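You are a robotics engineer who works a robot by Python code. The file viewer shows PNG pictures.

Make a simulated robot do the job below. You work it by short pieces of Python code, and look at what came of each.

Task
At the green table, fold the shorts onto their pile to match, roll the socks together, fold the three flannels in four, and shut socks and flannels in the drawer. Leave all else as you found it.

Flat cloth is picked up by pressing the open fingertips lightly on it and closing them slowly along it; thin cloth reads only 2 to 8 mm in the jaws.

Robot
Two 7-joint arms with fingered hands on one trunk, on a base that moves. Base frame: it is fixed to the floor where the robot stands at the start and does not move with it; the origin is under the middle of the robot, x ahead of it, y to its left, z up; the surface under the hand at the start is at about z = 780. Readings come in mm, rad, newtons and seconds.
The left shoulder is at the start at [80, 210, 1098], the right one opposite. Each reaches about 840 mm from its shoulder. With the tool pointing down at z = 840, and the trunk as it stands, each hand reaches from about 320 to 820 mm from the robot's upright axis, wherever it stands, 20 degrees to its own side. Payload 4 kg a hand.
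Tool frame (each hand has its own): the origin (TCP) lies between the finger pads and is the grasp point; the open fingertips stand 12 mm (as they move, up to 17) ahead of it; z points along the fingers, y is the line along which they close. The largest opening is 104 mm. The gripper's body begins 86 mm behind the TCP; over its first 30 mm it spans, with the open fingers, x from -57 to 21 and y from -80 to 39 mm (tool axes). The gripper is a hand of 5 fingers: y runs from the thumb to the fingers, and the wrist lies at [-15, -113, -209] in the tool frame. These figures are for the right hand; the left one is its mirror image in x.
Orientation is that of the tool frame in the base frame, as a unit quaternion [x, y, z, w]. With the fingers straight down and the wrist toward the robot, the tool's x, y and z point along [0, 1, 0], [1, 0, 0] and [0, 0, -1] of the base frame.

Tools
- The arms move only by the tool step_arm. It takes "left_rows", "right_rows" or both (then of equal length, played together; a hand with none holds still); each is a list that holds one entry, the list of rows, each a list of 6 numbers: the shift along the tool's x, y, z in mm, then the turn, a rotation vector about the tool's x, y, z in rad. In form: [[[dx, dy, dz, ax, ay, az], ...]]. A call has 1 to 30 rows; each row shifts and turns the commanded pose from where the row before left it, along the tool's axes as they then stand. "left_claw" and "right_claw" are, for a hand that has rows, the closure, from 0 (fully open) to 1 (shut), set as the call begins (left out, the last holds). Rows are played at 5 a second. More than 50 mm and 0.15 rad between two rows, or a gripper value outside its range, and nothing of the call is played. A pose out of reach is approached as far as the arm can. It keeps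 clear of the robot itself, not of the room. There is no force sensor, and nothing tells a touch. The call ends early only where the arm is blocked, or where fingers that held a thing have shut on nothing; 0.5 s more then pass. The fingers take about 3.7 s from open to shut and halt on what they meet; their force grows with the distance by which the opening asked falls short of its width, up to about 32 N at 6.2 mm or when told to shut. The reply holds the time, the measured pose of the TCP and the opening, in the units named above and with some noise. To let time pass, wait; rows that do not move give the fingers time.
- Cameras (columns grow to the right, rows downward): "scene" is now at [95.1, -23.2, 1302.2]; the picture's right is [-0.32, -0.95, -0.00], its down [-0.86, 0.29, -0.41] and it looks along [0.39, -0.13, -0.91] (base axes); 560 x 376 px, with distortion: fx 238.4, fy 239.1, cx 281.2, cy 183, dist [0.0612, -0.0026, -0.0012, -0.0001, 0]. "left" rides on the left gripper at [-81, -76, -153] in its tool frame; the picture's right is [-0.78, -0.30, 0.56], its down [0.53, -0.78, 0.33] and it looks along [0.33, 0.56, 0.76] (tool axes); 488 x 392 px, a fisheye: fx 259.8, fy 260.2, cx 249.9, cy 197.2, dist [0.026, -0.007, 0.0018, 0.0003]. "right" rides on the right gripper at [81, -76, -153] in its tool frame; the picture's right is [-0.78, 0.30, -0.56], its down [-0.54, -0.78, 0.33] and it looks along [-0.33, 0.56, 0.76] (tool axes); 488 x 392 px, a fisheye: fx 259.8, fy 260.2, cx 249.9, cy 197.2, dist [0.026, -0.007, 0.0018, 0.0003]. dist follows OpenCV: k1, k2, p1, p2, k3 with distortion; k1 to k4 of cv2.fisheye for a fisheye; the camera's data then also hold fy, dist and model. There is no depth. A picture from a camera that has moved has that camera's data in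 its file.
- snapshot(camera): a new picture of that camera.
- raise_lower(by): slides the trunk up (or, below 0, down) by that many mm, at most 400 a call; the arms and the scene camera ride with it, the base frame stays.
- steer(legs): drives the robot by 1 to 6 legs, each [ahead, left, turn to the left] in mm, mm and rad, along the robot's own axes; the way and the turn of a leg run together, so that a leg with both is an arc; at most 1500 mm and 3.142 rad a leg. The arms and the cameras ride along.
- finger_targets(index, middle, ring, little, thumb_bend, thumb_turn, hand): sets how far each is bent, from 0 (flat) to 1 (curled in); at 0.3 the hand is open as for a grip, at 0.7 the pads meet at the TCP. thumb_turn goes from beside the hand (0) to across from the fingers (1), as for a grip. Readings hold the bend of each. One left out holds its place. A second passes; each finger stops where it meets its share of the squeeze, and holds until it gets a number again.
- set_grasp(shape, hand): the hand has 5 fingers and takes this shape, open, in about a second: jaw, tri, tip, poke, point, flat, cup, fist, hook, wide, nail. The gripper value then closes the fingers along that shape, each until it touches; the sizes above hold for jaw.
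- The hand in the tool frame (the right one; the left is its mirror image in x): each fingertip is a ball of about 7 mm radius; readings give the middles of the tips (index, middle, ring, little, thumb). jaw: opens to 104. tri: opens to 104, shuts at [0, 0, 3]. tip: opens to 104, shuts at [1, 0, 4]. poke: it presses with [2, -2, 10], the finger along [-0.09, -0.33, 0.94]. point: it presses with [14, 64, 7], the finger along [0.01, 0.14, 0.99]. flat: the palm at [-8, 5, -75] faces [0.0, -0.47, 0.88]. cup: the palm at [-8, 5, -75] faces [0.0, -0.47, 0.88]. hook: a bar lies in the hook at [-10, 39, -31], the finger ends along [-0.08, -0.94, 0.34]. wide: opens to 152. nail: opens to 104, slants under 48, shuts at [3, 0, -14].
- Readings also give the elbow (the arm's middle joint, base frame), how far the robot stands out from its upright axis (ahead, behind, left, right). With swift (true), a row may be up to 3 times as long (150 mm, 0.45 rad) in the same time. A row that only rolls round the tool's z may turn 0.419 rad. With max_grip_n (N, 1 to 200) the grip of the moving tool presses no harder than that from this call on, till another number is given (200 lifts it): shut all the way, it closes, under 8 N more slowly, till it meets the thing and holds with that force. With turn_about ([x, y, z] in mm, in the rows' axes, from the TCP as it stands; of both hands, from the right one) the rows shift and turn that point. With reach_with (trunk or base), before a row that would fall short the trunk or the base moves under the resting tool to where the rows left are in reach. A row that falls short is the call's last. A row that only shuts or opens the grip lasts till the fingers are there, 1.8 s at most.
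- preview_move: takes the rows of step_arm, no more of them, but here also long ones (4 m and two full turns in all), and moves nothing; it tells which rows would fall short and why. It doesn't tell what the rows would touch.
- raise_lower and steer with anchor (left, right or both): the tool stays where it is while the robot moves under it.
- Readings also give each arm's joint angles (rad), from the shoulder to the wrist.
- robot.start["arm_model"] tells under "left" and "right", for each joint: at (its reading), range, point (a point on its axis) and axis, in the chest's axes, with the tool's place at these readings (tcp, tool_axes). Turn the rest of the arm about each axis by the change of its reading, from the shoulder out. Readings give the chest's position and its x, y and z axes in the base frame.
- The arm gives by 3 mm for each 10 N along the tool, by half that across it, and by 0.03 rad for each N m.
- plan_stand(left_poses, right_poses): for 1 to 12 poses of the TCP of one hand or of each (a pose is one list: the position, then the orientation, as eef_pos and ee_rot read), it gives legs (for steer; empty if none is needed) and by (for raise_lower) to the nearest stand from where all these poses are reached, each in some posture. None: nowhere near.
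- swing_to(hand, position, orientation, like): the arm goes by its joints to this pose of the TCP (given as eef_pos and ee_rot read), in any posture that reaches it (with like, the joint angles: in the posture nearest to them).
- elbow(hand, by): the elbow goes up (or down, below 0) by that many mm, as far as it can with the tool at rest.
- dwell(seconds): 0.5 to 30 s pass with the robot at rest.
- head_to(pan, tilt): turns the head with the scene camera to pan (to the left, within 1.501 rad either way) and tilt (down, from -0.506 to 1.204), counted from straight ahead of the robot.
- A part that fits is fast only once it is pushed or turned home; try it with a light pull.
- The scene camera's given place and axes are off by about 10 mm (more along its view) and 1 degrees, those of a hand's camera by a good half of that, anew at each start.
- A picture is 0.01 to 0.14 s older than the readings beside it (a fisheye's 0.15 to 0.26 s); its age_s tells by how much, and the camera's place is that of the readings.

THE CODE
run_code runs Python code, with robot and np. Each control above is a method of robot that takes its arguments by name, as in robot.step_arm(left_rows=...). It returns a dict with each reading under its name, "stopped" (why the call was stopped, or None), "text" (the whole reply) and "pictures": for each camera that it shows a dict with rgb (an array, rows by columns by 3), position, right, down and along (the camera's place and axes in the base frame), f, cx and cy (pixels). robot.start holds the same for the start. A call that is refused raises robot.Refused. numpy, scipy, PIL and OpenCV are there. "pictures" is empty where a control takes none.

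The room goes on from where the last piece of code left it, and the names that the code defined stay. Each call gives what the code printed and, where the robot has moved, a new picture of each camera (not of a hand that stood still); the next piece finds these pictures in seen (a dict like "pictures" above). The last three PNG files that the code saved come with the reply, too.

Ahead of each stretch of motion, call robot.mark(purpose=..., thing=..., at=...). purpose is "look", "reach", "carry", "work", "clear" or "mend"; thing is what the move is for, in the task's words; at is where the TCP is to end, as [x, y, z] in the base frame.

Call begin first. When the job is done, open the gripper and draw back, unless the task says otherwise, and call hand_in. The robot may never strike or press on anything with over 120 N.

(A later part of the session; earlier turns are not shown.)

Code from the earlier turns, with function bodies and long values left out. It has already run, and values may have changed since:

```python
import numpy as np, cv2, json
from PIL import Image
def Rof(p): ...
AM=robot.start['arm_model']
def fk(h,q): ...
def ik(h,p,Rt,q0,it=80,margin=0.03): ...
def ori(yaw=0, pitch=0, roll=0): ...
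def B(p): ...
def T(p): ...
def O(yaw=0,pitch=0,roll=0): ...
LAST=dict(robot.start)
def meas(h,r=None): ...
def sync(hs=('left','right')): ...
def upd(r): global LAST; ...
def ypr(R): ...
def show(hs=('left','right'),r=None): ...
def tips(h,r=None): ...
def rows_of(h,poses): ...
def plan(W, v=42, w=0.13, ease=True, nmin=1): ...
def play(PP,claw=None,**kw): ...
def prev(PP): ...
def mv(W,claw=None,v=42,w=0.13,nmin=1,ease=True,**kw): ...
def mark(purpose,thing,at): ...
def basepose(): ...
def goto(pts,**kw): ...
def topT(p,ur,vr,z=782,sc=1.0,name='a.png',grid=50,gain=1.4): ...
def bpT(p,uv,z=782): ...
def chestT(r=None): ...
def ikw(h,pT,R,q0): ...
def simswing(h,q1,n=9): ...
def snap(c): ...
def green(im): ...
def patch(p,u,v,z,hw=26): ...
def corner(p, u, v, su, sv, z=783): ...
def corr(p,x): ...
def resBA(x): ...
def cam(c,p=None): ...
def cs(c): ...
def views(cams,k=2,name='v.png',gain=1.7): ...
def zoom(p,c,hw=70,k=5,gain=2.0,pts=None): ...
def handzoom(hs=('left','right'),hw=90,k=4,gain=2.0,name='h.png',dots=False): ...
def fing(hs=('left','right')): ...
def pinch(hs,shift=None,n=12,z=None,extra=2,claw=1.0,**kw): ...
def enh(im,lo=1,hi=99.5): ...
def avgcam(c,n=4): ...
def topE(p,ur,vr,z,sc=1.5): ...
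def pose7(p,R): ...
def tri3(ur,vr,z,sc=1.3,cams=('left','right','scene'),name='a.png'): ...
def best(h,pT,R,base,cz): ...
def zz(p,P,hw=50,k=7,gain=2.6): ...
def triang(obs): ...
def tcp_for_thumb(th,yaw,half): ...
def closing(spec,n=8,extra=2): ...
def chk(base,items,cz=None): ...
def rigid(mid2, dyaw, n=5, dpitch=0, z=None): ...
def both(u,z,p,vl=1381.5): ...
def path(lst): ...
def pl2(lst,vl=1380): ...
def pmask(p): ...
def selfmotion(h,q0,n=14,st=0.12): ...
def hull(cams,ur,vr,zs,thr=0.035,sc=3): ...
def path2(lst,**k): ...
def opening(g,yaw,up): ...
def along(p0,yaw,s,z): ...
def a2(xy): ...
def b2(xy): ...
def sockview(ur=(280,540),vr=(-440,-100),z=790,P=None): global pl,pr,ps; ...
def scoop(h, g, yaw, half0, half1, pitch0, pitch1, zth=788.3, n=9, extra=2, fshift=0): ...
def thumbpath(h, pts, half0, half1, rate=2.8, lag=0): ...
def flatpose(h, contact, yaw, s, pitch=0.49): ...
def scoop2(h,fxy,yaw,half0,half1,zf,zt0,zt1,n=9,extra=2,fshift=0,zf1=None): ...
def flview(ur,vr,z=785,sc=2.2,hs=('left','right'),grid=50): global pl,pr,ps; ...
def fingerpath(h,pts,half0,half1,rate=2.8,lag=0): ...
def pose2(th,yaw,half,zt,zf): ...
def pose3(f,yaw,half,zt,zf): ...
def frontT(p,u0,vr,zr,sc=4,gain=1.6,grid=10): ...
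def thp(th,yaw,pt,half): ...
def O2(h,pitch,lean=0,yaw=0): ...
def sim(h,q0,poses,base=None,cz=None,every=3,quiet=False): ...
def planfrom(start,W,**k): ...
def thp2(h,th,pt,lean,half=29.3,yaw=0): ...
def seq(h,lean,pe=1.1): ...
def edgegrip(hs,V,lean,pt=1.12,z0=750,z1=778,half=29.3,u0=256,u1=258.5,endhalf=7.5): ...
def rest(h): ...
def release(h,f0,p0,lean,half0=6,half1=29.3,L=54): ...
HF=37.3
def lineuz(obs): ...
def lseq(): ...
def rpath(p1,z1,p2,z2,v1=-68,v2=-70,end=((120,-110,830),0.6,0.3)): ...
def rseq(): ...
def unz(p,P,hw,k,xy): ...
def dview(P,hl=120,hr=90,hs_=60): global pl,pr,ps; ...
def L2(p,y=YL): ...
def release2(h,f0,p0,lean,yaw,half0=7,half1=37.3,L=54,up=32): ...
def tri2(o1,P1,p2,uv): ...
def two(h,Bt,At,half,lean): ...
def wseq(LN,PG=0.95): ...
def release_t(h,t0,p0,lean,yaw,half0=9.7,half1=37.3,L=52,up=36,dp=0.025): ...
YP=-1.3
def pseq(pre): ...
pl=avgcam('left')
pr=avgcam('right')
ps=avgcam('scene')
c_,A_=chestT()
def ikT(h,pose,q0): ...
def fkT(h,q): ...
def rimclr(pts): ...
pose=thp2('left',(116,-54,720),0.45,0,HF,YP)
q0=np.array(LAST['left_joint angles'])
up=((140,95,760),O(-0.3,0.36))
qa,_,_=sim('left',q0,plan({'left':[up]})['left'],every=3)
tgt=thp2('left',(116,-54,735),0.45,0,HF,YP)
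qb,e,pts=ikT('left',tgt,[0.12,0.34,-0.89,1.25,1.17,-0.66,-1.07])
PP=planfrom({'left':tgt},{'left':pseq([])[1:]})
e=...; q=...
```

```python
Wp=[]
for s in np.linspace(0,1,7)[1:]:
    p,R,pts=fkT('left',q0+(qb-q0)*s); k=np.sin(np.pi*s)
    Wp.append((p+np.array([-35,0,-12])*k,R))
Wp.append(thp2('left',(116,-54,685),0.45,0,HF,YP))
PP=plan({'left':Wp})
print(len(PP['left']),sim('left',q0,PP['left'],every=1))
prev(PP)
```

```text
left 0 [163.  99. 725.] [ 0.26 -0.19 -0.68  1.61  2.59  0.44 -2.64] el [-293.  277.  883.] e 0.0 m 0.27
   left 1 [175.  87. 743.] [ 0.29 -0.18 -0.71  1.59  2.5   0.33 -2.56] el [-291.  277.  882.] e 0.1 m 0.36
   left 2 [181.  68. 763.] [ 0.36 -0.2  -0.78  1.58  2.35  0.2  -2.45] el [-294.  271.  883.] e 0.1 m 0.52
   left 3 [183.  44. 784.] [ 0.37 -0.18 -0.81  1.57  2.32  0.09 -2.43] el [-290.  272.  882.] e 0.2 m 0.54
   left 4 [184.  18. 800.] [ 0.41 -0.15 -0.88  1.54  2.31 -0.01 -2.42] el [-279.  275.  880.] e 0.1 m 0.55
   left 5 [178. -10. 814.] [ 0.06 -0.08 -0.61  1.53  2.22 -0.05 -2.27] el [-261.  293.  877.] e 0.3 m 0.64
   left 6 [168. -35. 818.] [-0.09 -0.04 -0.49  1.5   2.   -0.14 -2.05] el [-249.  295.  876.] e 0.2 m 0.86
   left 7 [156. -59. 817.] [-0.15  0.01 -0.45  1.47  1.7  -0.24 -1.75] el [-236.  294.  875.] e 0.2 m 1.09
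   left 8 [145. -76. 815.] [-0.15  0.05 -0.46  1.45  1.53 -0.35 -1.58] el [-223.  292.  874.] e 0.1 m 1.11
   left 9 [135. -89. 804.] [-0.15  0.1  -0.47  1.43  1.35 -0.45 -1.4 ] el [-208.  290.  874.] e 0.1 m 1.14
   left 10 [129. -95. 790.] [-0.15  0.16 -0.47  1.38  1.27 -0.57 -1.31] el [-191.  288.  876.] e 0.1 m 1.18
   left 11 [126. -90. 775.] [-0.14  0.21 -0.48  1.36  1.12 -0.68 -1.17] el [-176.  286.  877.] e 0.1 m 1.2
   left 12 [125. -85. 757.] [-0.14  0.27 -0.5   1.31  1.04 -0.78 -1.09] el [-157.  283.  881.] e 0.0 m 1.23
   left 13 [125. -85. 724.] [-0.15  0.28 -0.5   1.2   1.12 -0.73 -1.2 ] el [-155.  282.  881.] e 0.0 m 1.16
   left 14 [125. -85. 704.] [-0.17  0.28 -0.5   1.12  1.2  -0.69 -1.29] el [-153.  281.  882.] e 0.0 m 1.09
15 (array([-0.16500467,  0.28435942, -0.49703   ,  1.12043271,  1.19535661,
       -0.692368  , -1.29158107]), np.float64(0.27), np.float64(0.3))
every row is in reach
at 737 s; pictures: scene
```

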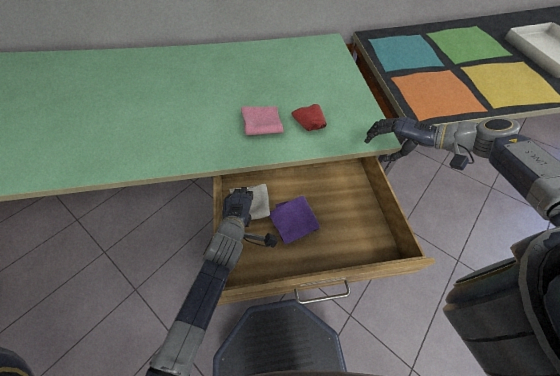

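```python
YP=-1.35
Wp[-1]=thp2('left',(116,-54,682),0.45,0,HF,YP)
PP=plan({'left':Wp})
mark('mend','purple flannel',Wp[-1][0])
play(PP); show(('left',)); fing(('left',)); print(np.round(tips('left'),1))
dview((125,-35,655),hl=130,hr=80,hs_=55)
```

```text
left tcp [122.7 -85.7 699.7] ypr [-1.349  0.447  0.002] d_cmd [-0.4 -0.  -0.9] w 59.3 elbow [-145.  285.  884.] q [-0.12  0.31 -0.56  1.09  1.25 -0.72 -1.34]
t 741.6 chest [-299.7   72.  1174.8] hd -0.006 out [580.0, 270.0, 280.0, 590.0]
left bend [0.47, 0.47, 0.47, 0.47, 0.48, 0.99] tips(tool) [[-5.4, 36.8, 3.6], [10.5, 37.5, 4.3], [0.2, -37.8, 3.2]] tipz [712.3 712.  716.1 680.5]
[[ 125.1 -120.8  712.3]
 [ 140.8 -118.2  712. ]
 [ 157.7 -112.5  716.1]
 [ 169.7 -106.2  727.8]
 [ 115.8  -53.7  680.5]]
at 742 s; pictures: scene, left, h.png
```

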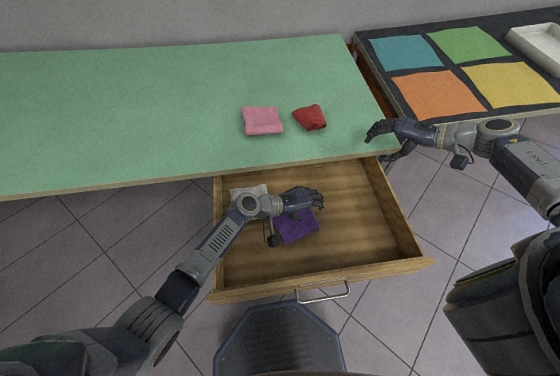

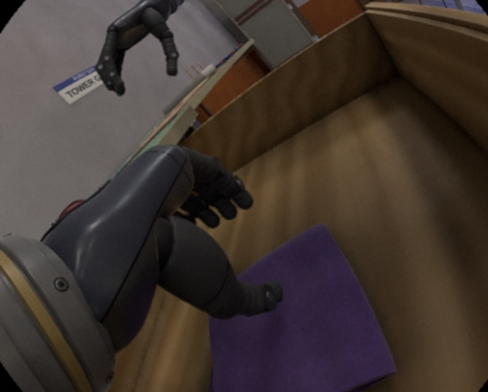

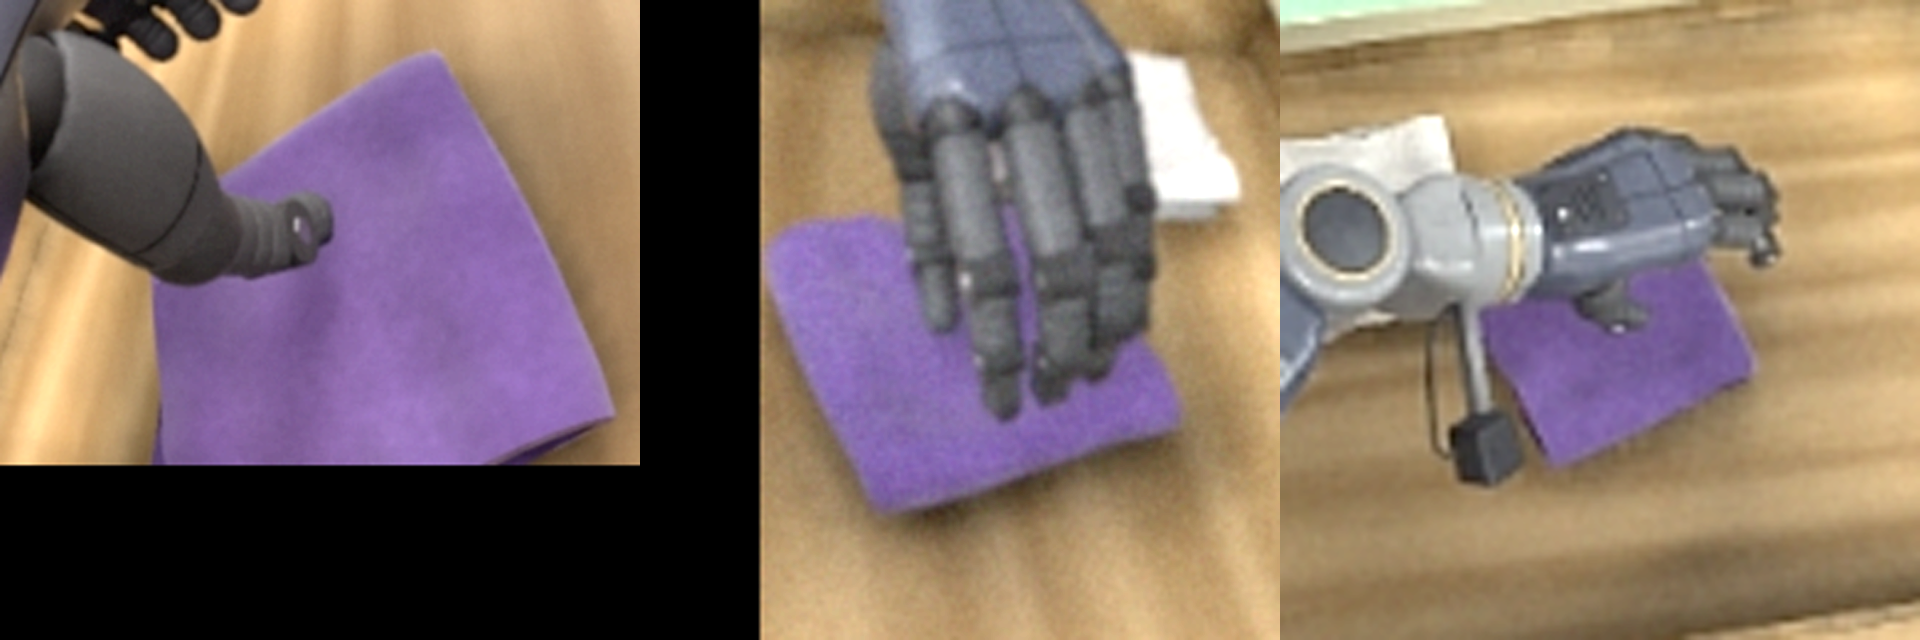

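```python
mark('mend','purple flannel',thp2('left',(68,-222,662.3),0.45,0,HF,YP)[0])
mv({'left':[thp2('left',(116,-54,662.3),0.45,0,HF,YP)]},v=9)
show(('left',)); fing(('left',))
mv({'left':[thp2('left',(92,-138,662.3),0.45,0,HF,YP)]},v=20)
show(('left',)); fing(('left',))
dview((100,-120,655),hl=130,hr=80,hs_=55)
```

```text
left tcp [122.4 -85.1 680.6] ypr [-1.349  0.445  0.002] d_cmd [-0.7  0.6 -0.3] w 58.8 elbow [-143.  283.  885.] q [-0.14  0.32 -0.55  1.02  1.32 -0.7  -1.44]
t 742.9 chest [-299.9   72.1 1174.8] hd -0.006 out [580.0, 270.0, 280.0, 590.0]
left bend [0.47, 0.47, 0.47, 0.47, 0.49, 0.99] tips(tool) [[-5.4, 36.8, 3.6], [10.5, 37.5, 4.3], [0.2, -37.8, 3.2]] tipz [693.2 692.9 696.9 661.4]
left tcp [  99.2 -168.7  680.2] ypr [-1.349  0.443  0.002] d_cmd [ 0.   1.  -0.7] w 59.0 elbow [-114.  249.  896.] q [-0.4   0.44 -0.59  0.88  1.37 -0.47 -1.32]
t 744.6 chest [-299.8   71.9 1174.8] hd -0.006 out [580.0, 270.0, 290.0, 590.0]
left bend [0.47, 0.47, 0.47, 0.47, 0.48, 1.0] tips(tool) [[-5.4, 36.8, 3.6], [10.5, 37.5, 4.3], [0.2, -37.8, 3.2]] tipz [692.7 692.4 696.5 661.1]
at 745 s; pictures: scene, left, h.png
```

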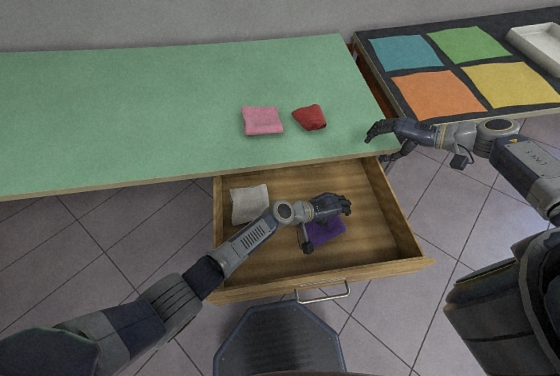

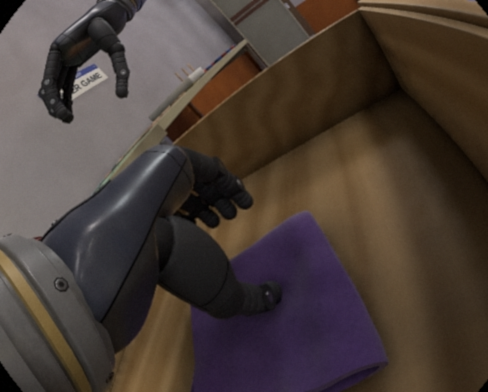

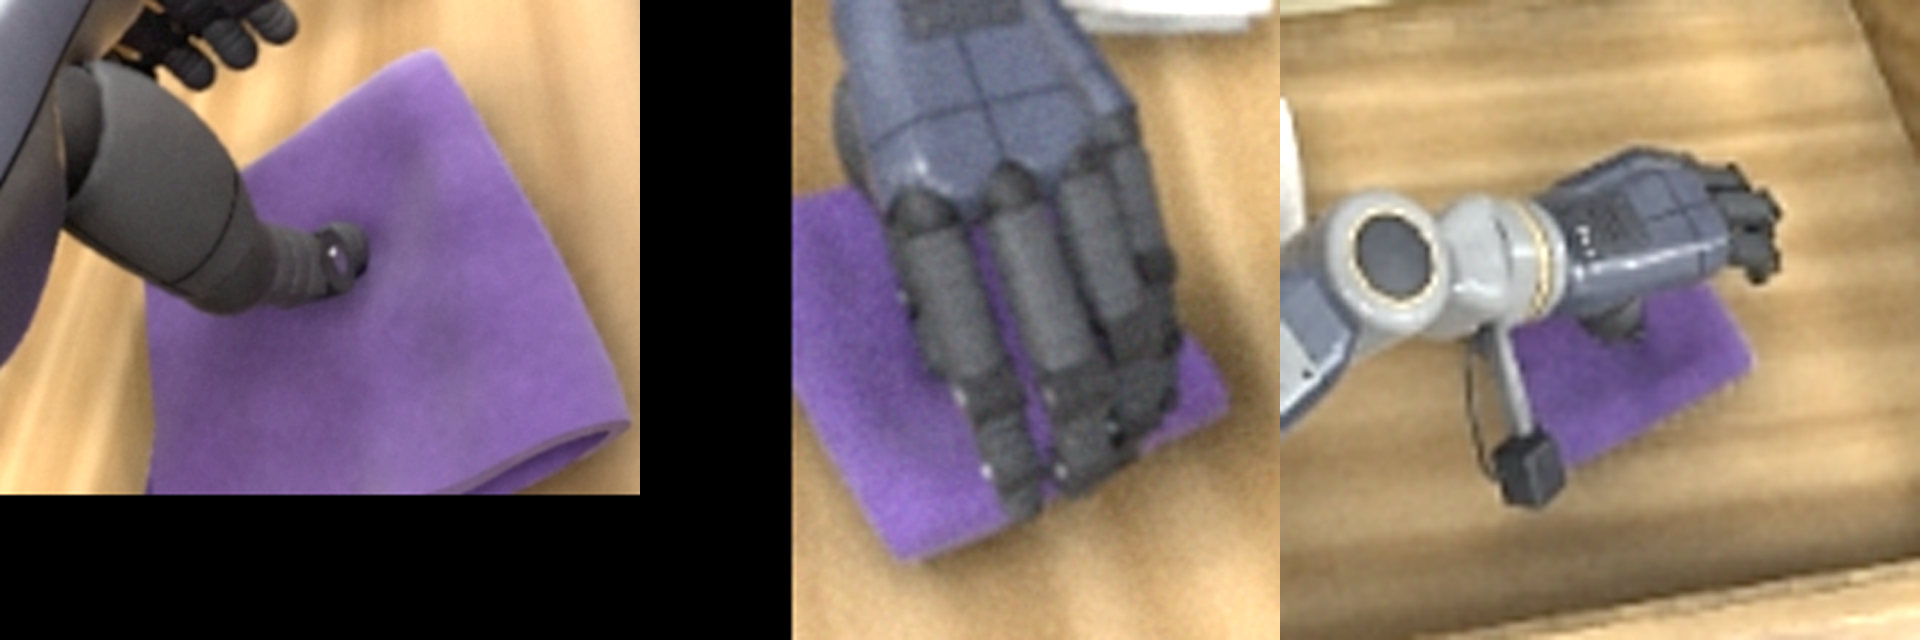

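```python
mv({'left':[thp2('left',(68,-222,662.3),0.45,0,HF,YP)]},v=20)
show(('left',))
W=[thp2('left',(68,-218,684),0.45,0,HF,YP),thp2('left',(72,-160,700),0.55,0,HF,YP),thp2('left',(78,-95,682),0.62,0,HF,YP)]
mark('mend','purple flannel',W[-1][0])
mv({'left':W},v=30)
show(('left',)); fing(('left',))
dview((70,-185,655),hl=130,hr=80,hs_=55)
topT(pl,(-60,200),(-320,-70),z=657,sc=3.5,name='a.png',grid=25,gain=2.6)
topT(pr,(-60,200),(-320,-70),z=657,sc=3.5,name='b.png',grid=25,gain=2.6)
```

```text
left tcp [  75.3 -253.3  679.4] ypr [-1.349  0.441  0.002] d_cmd [ 0.2  0.4 -1.5] w 59.0 elbow [-94. 186. 920.] q [-0.71  0.62 -0.53  0.6   1.55 -0.3  -1.37]
t 746.3 chest [-299.9   71.8 1174.8] hd -0.006 out [580.0, 270.0, 300.0, 590.0]
left tcp [  84.1 -122.5  705.6] ypr [-1.35   0.621  0.   ] d_cmd [-0.2  0.7 -0.2] w 60.3 elbow [-170.  284.  878.] q [-0.2   0.22 -0.55  1.09  1.58 -0.61 -1.66]
t 748.0 chest [-299.8   72.  1174.4] hd -0.006 out [580.0, 270.0, 280.0, 590.0]
left bend [0.47, 0.47, 0.47, 0.47, 0.46, 0.99] tips(tool) [[-5.4, 36.8, 3.6], [10.5, 37.5, 4.3], [0.2, -37.8, 3.2]] tipz [724.1 723.9 727.6 681. ]
at 748 s; pictures: scene, left, h.png, a.png, b.png
```

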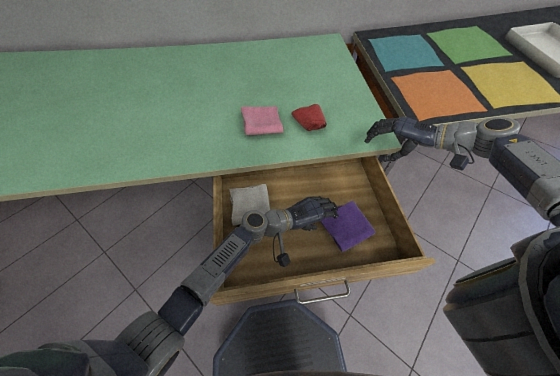

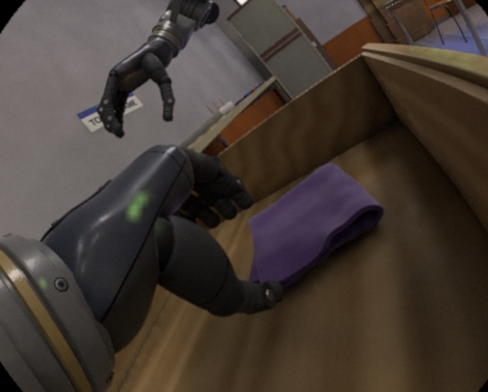

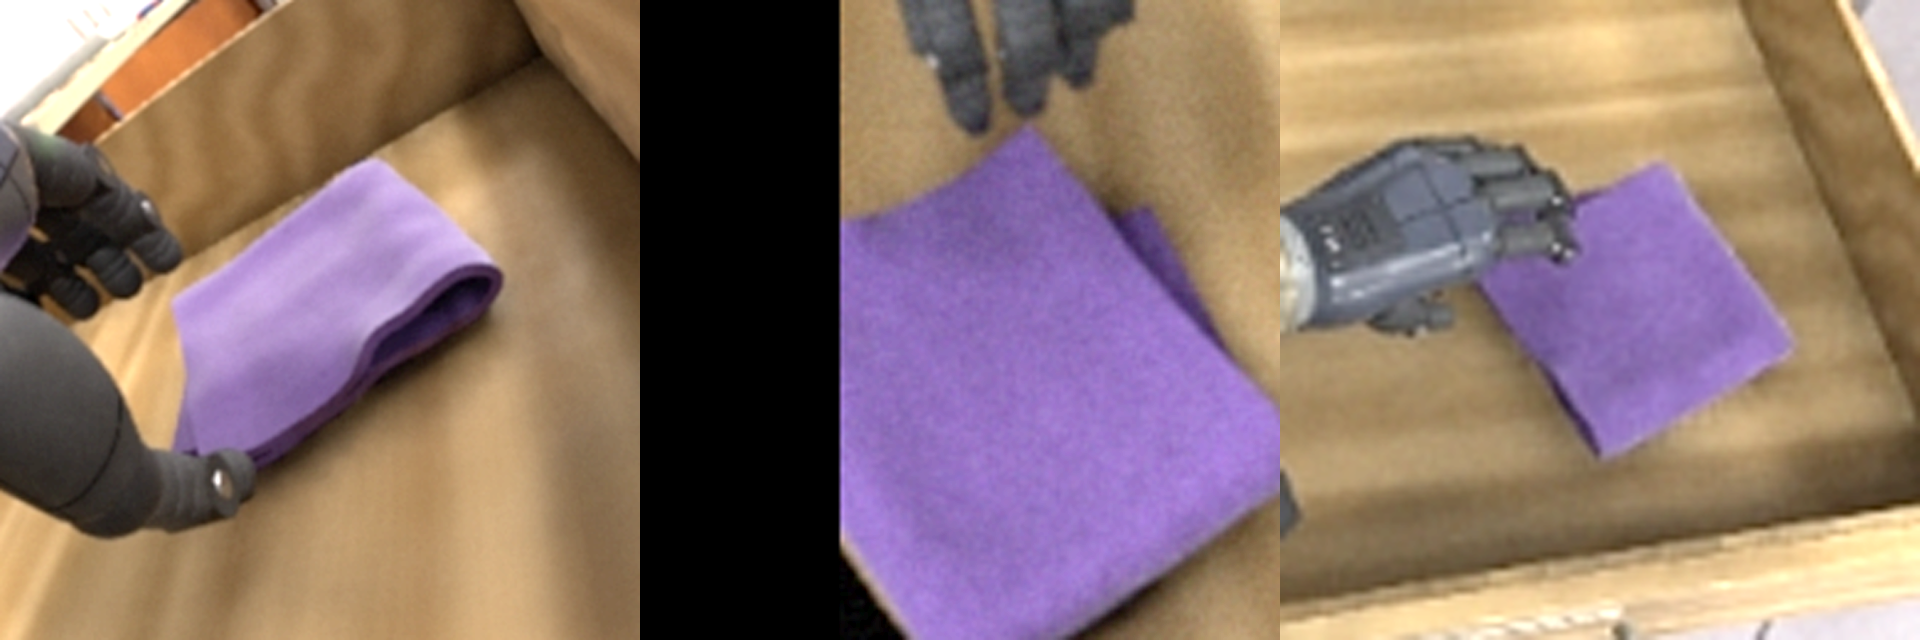

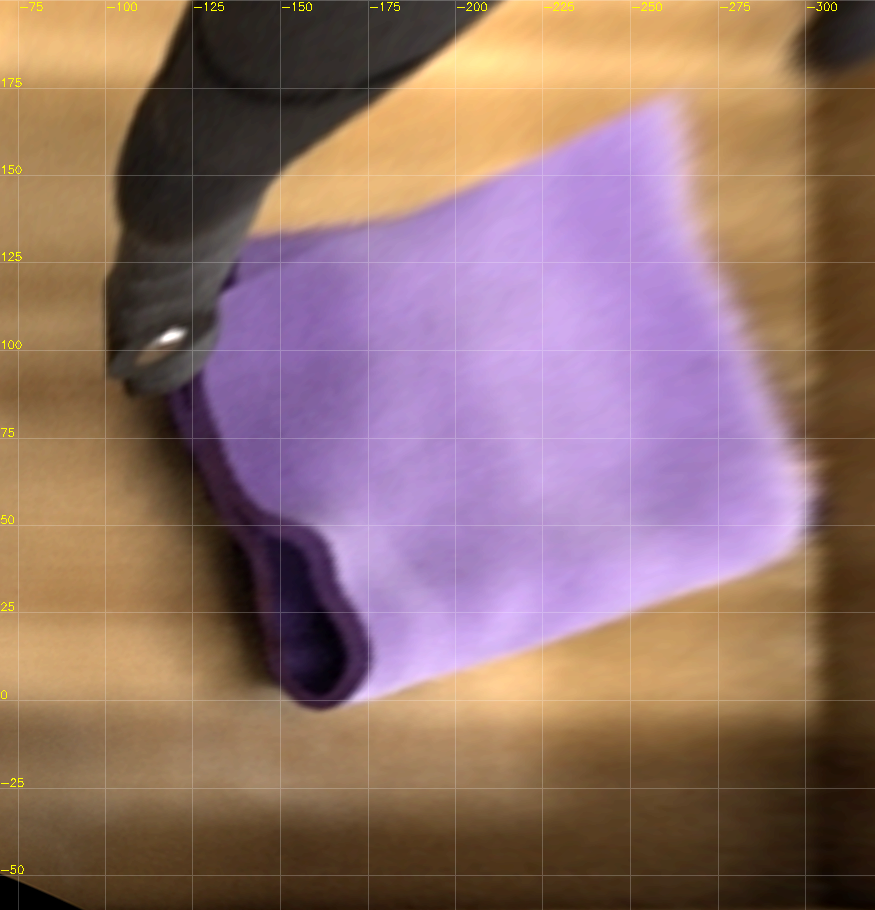

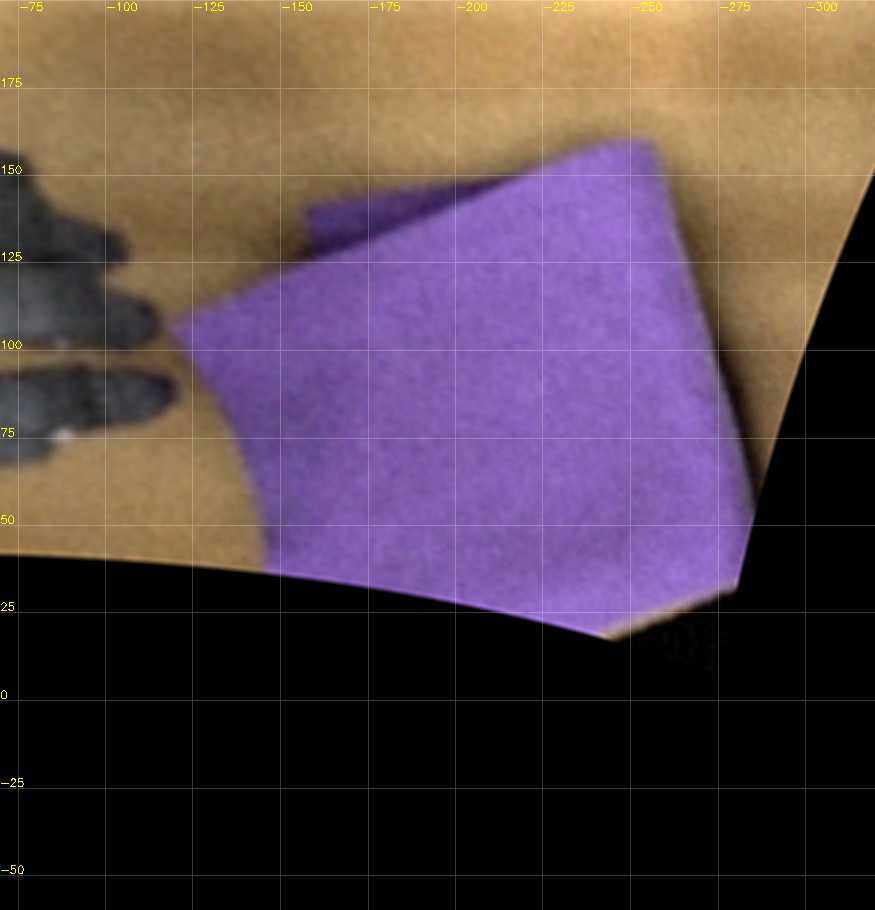

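```python
a=zz(pl,(60,-150,655),90,5,2.8); Image.fromarray(a).save('a.png'); print(a.shape)
b=zz(ps,(80,-190,655),40,11,1.9); Image.fromarray(b).save('b.png'); print(b.shape)
c=zz(pr,(110,-170,655),60,7,2.8); Image.fromarray(c).save('c.png'); print(c.shape)
```

```text
(900, 900, 3)
(880, 880, 3)
(840, 840, 3)
at 748 s; pictures: a.png, b.png, c.png
```

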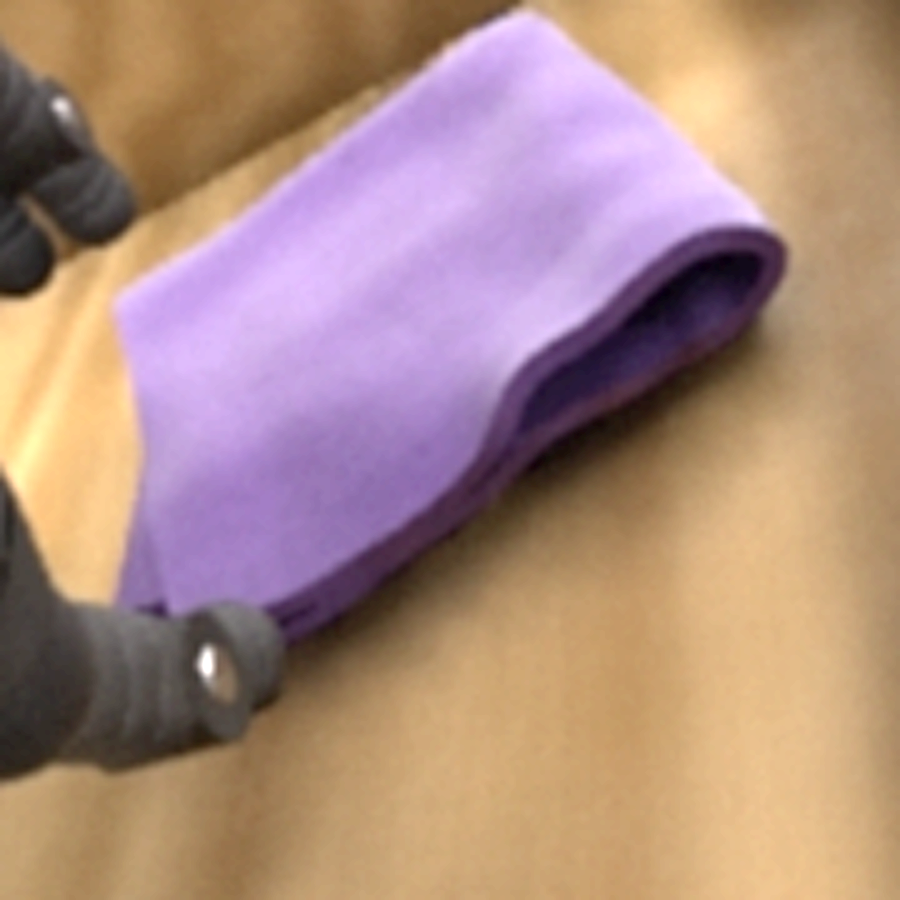

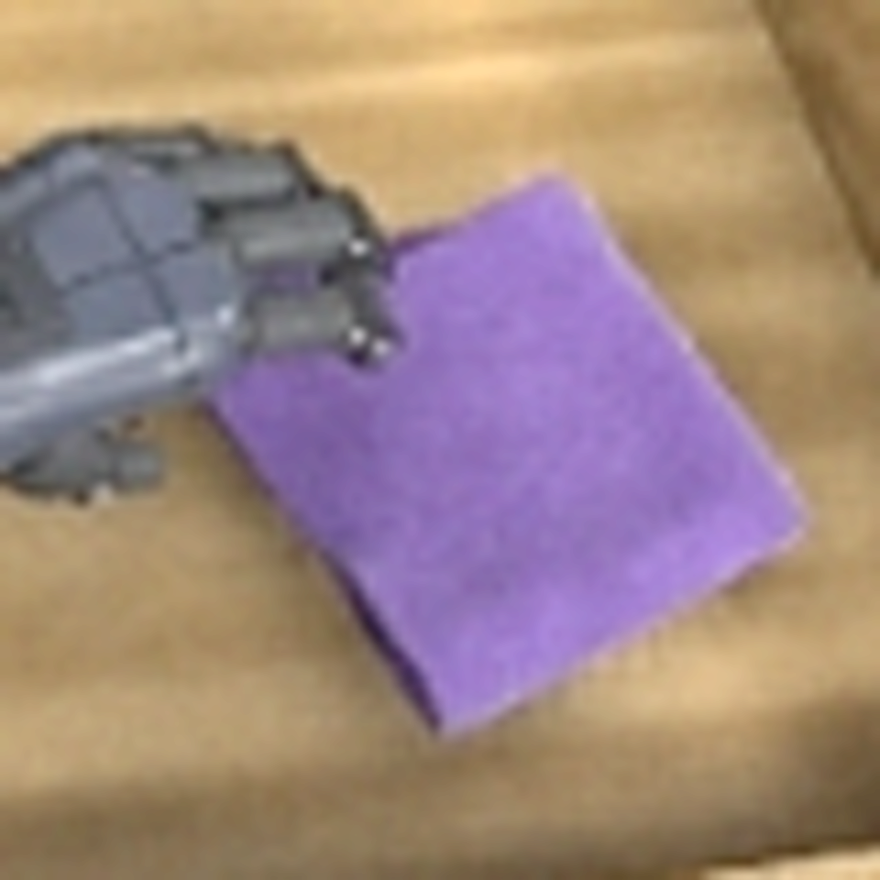

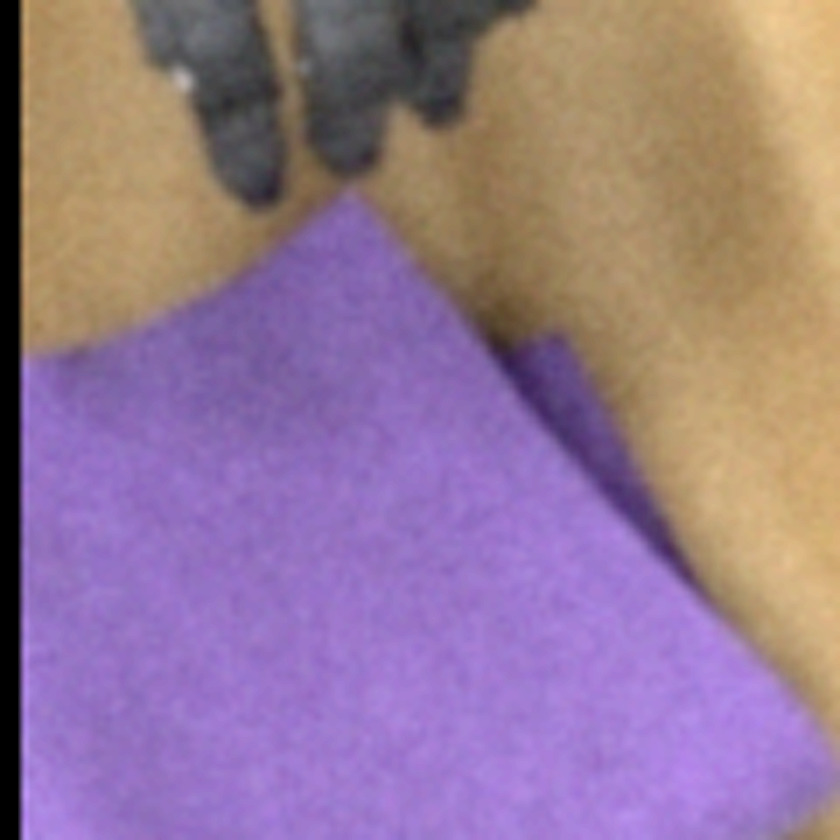

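```python
UL=lambda xy: unz(pl,(60,-150,655),90,5,xy); US=lambda xy: unz(ps,(80,-190,655),40,11,xy); UR=lambda xy: unz(pr,(110,-170,655),60,7,xy)
print('near loop',triang([(pl,UL((785,250))),(ps,US((440,738)))]))
print('fold near',triang([(pl,UL((525,10))),(ps,US((808,525)))]))
print('fold far',triang([(pl,UL((115,302))),(ps,US((560,175)))]),triang([(pl,UL((115,302))),(pr,UR((838,760)))]))
print('top corner',triang([(pl,UL((185,660))),(pr,UR((350,188)))]))
print('low corner',triang([(pl,UL((112,610))),(pr,UR((560,330)))]))
for z in (650,655,660,665,670): print(z,np.round(bpT(pr,UR((350,188)),z),1),np.round(bpT(pr,UR((560,330)),z),1),np.round(bpT(pr,UR((230,290)),z),1),'|',np.round(bpT(pl,UL((290,643)),z),1),np.round(bpT(pl,UL((270,605)),z),1),np.round(bpT(pl,UL((400,570)),z),1))
print(np.round(T(pl['position'])),np.round(T(pr['position'])))
print('scene edge',[np.round(bpT(ps,US(xy),656),1) for xy in ((210,405),(270,490),(330,560))])
```

```text
near loop (array([  -3.5, -162.1,  655.9]), [1.4, 0.4])
fold near (array([  38. , -280.8,  663.6]), [1.0, 0.4])
fold far (array([ 158.8, -246.3,  663.3]), [1.9, 0.8]) (array([ 161.7, -250.8,  660.5]), [2.3, 2.4])
top corner (array([ 106.8, -119.2,  658.7]), [0.7, 0.4])
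low corner (array([ 143.4, -150.5,  647.2]), [0.7, 0.5])
650 [[ 107.3 -113.2  650. ]] [[ 142.2 -152.7  650. ]] [[  78.9 -132.9  650. ]] | [[  92.9 -124.5  650. ]] [[  99.2 -134.9  650. ]] [[  72.2 -132.9  650. ]]
655 [[ 106.8 -116.9  655. ]] [[ 141.1 -155.7  655. ]] [[  78.8 -136.2  655. ]] | [[  88.5 -119.6  655. ]] [[  94.6 -129.7  655. ]] [[  68.5 -127.7  655. ]]
660 [[ 106.2 -120.5  660. ]] [[ 139.9 -158.7  660. ]] [[  78.6 -139.5  660. ]] | [[  84.1 -114.7  660. ]] [[  89.9 -124.4  660. ]] [[  64.9 -122.5  660. ]]
665 [[ 105.6 -124.1  665. ]] [[ 138.8 -161.7  665. ]] [[  78.5 -142.9  665. ]] | [[  79.6 -109.8  665. ]] [[  85.3 -119.1  665. ]] [[  61.2 -117.3  665. ]]
670 [[ 105.  -127.8  670. ]] [[ 137.7 -164.8  670. ]] [[  78.3 -146.2  670. ]] | [[  75.2 -104.9  670. ]] [[  80.6 -113.8  670. ]] [[  57.6 -112.   670. ]]
[-26.   7. 784.] [  70. -346.  971.]
scene edge [array([[ 101. , -123.4,  656. ]]), array([[  72.4, -134.2,  656. ]]), array([[  49.2, -145.8,  656. ]])]
at 748 s; pictures: none, as the robot has not moved
```

```python
E=np.array([92.,-126.]); dY=np.array([np.cos(YP),np.sin(YP)])
def scoop(s,half,zt,dzf):
    # thumb s mm in from the edge point; fingers dzf higher than the thumb
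    p=np.arcsin(min(0.95,(dzf+1.0)/(2*half+0.7)))
    return thp2('left',(*(E+s*dY),zt),p,0,half,YP),p
(P1,p1)=scoop(-15,31.3,664,13); (P2,p2)=scoop(-15,31.3,649.3,13); print(p1)
mark('mend','purple flannel',P2[0])
mv({'left':[P1]},claw={'left':1-48/104},v=25)
mv({'left':[P2]},v=8)
show(('left',)); fing(('left',)); print(np.round(tips('left'),1))
dview((100,-140,655),hl=70,hr=60,hs_=45)
```

```text
0.22301302999279188
left tcp [  95.3 -140.2  660.3] ypr [-1.348  0.223  0.003] d_cmd [0.1 0.4 1.5] w 47.3 elbow [-105.  253.  899.] q [-0.36  0.46 -0.67  0.93  0.92 -0.58 -0.85]
t 750.4 chest [-300.    71.9 1174.5] hd -0.006 out [580.0, 270.0, 290.0, 590.0]
left bend [0.51, 0.51, 0.51, 0.52, 0.51, 1.0] tips(tool) [[-6.1, 31.0, 4.6], [10.8, 31.0, 4.1], [-0.5, -31.9, 2.1]] tipz [662.7 663.2 666.9 651.2]
[[  96.3 -172.   662.7]
 [ 112.8 -168.1  663.2]
 [ 130.3 -164.7  666.9]
 [ 142.5 -159.5  680. ]
 [  88.1 -110.4  651.2]]
at 750 s; pictures: scene, left, h.png
```

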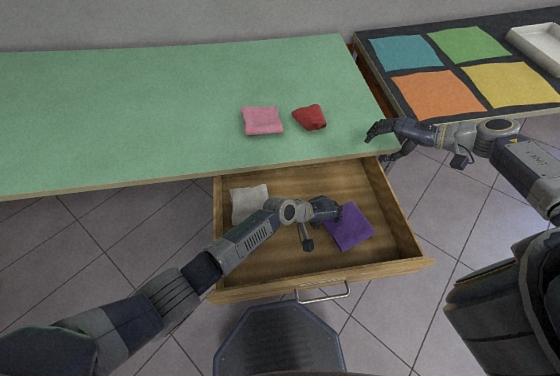

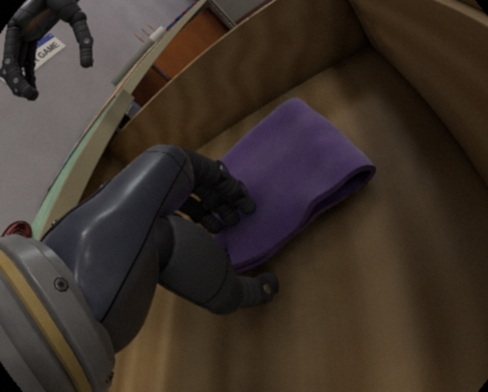

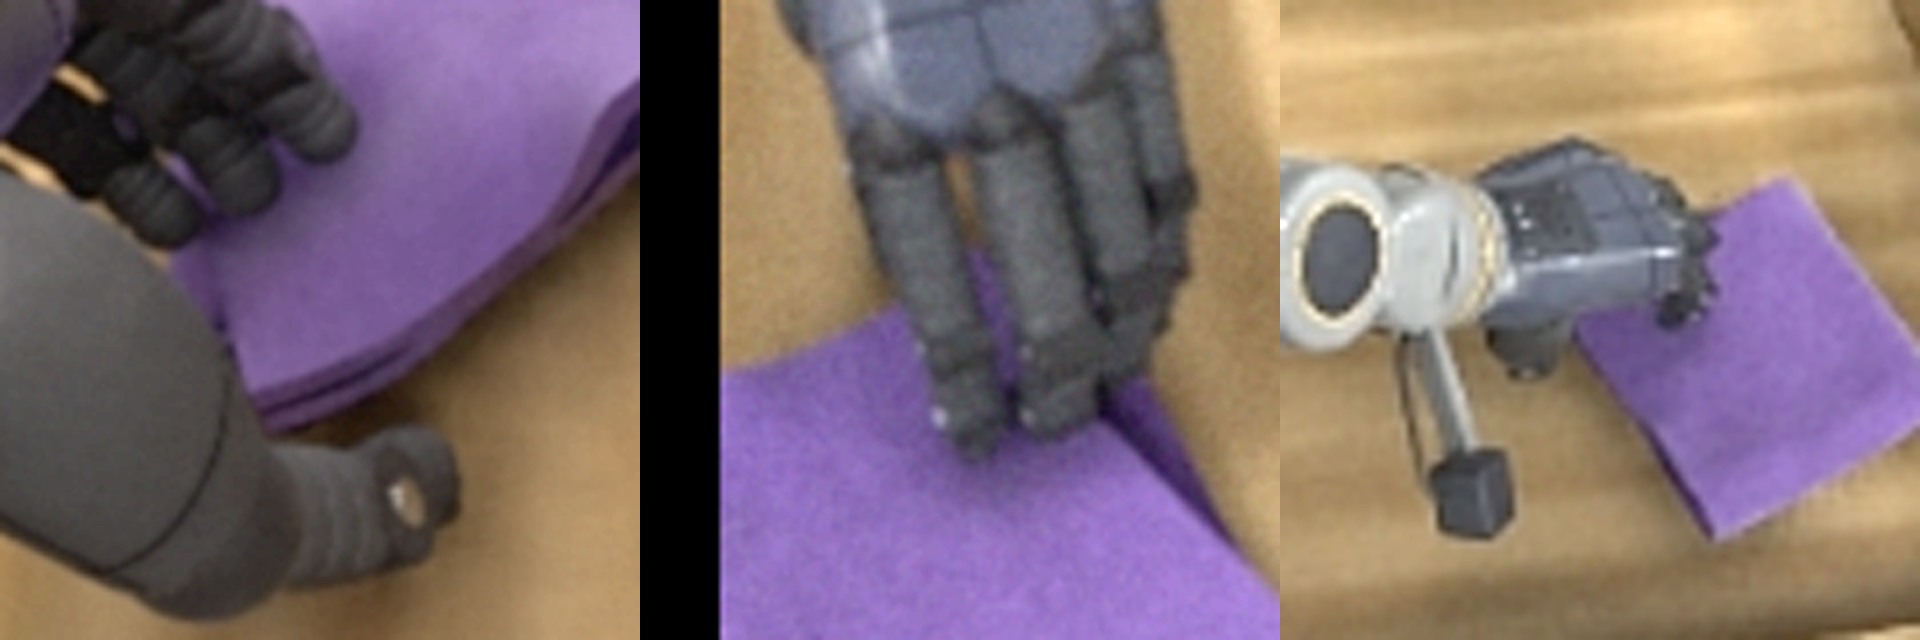

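```python
rows=[]
for i in range(7):
    hf=max(15.8,31.3-2.8*(i+0.75)); st=47-np.sqrt((2*hf+0.7)**2-13.3**2)
    (p,R),pt=scoop(st,hf,651.5,12.3); rows.append((B(p),R))
print(st,pt)
play({'left':rows},{'left':1-17/104})
show(('left',)); fing(('left',)); print(np.round(tips('left'),1))
dview((100,-145,655),hl=70,hr=60,hs_=45)
```

```text
17.56532656882363 0.4243897085931866
left tcp [  98.8 -155.3  660.7] ypr [-1.352  0.42   0.004] d_cmd [0.1 0.8 0.3] w 10.7 elbow [-116.  252.  894.] q [-0.38  0.43 -0.59  0.84  1.42 -0.47 -1.39]
t 752.3 chest [-300.    72.1 1174.4] hd -0.006 out [580.0, 270.0, 290.0, 590.0]
left bend [0.67, 0.67, 0.7, 0.7, 0.66, 1.0] tips(tool) [[-5.4, 12.3, 3.9], [10.8, 10.4, 3.1], [-1.1, -9.0, 1.9]] tipz [662.1 662.2 663.1 655.3]
[[  96.4 -169.   662.1]
 [ 111.7 -163.5  662.2]
 [ 127.8 -155.6  663.1]
 [ 141.3 -149.   675.8]
 [  96.2 -148.3  655.3]]
at 753 s; pictures: scene, left, h.png
```

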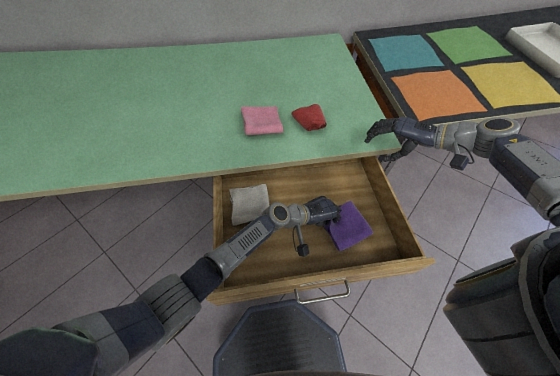

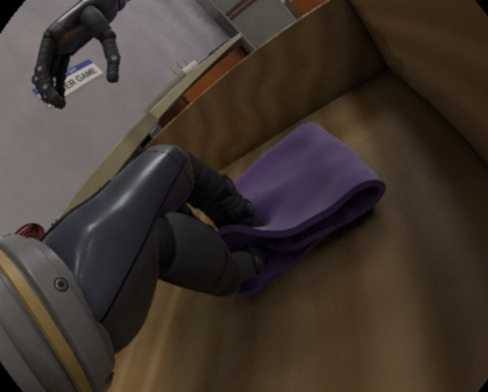

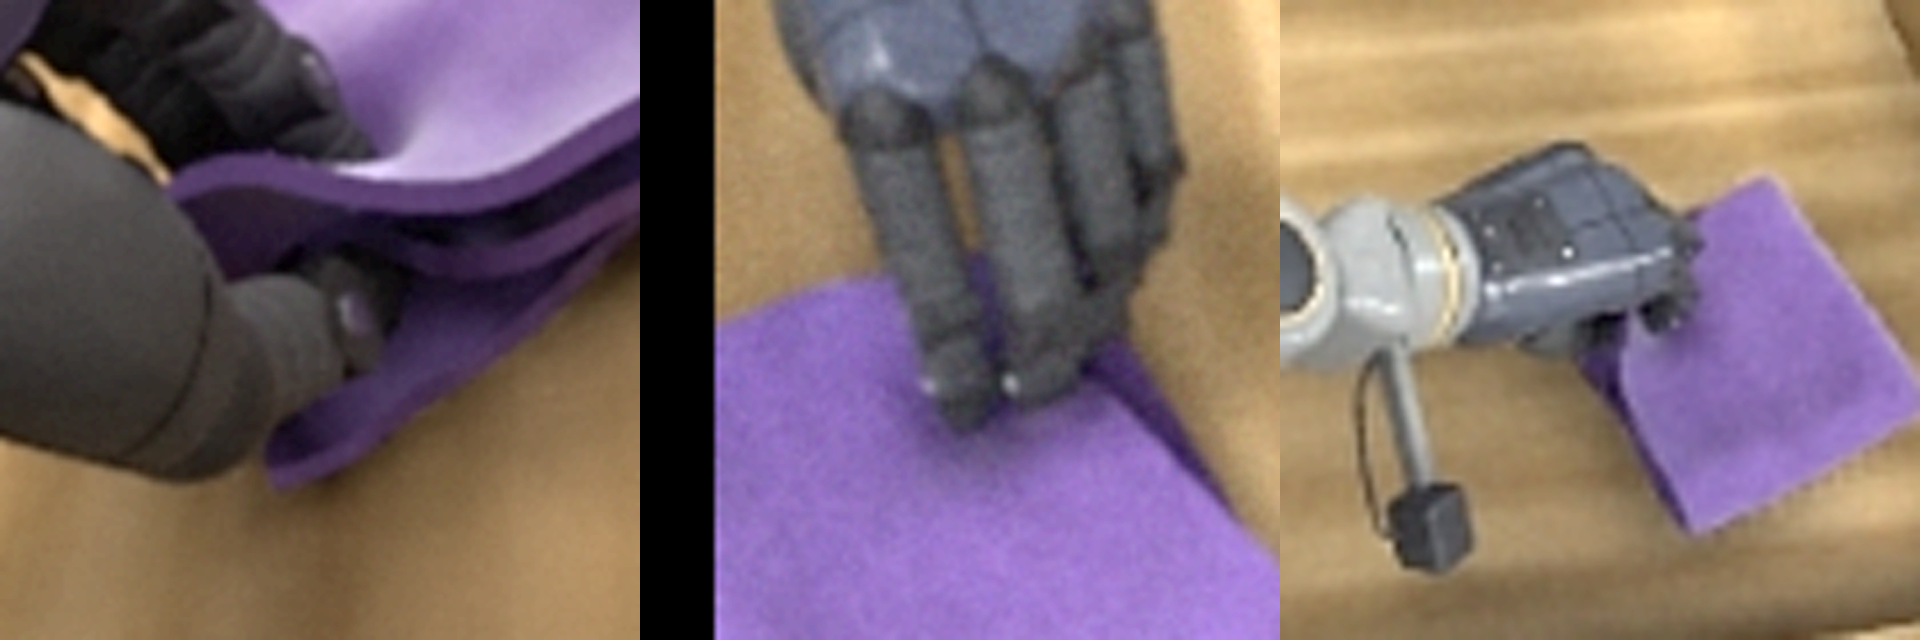

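```python
pl=avgcam('left',8)
im=pl['rgb'][150:320,195:400].astype(float)/255
im=np.clip((im*3.6)**0.75,0,1)
Image.fromarray(cv2.resize((im*255).astype(np.uint8),None,fx=7,fy=7,interpolation=cv2.INTER_CUBIC)).save('a.png')
ps=avgcam('scene',8)
b=zz(ps,(80,-180,655),32,14,2.4); Image.fromarray(b).save('b.png')
pr=avgcam('right',8)
c=zz(pr,(110,-170,655),60,7,3.2); Image.fromarray(c).save('c.png')
```

```text
at 753 s; pictures: a.png, b.png, c.png
```

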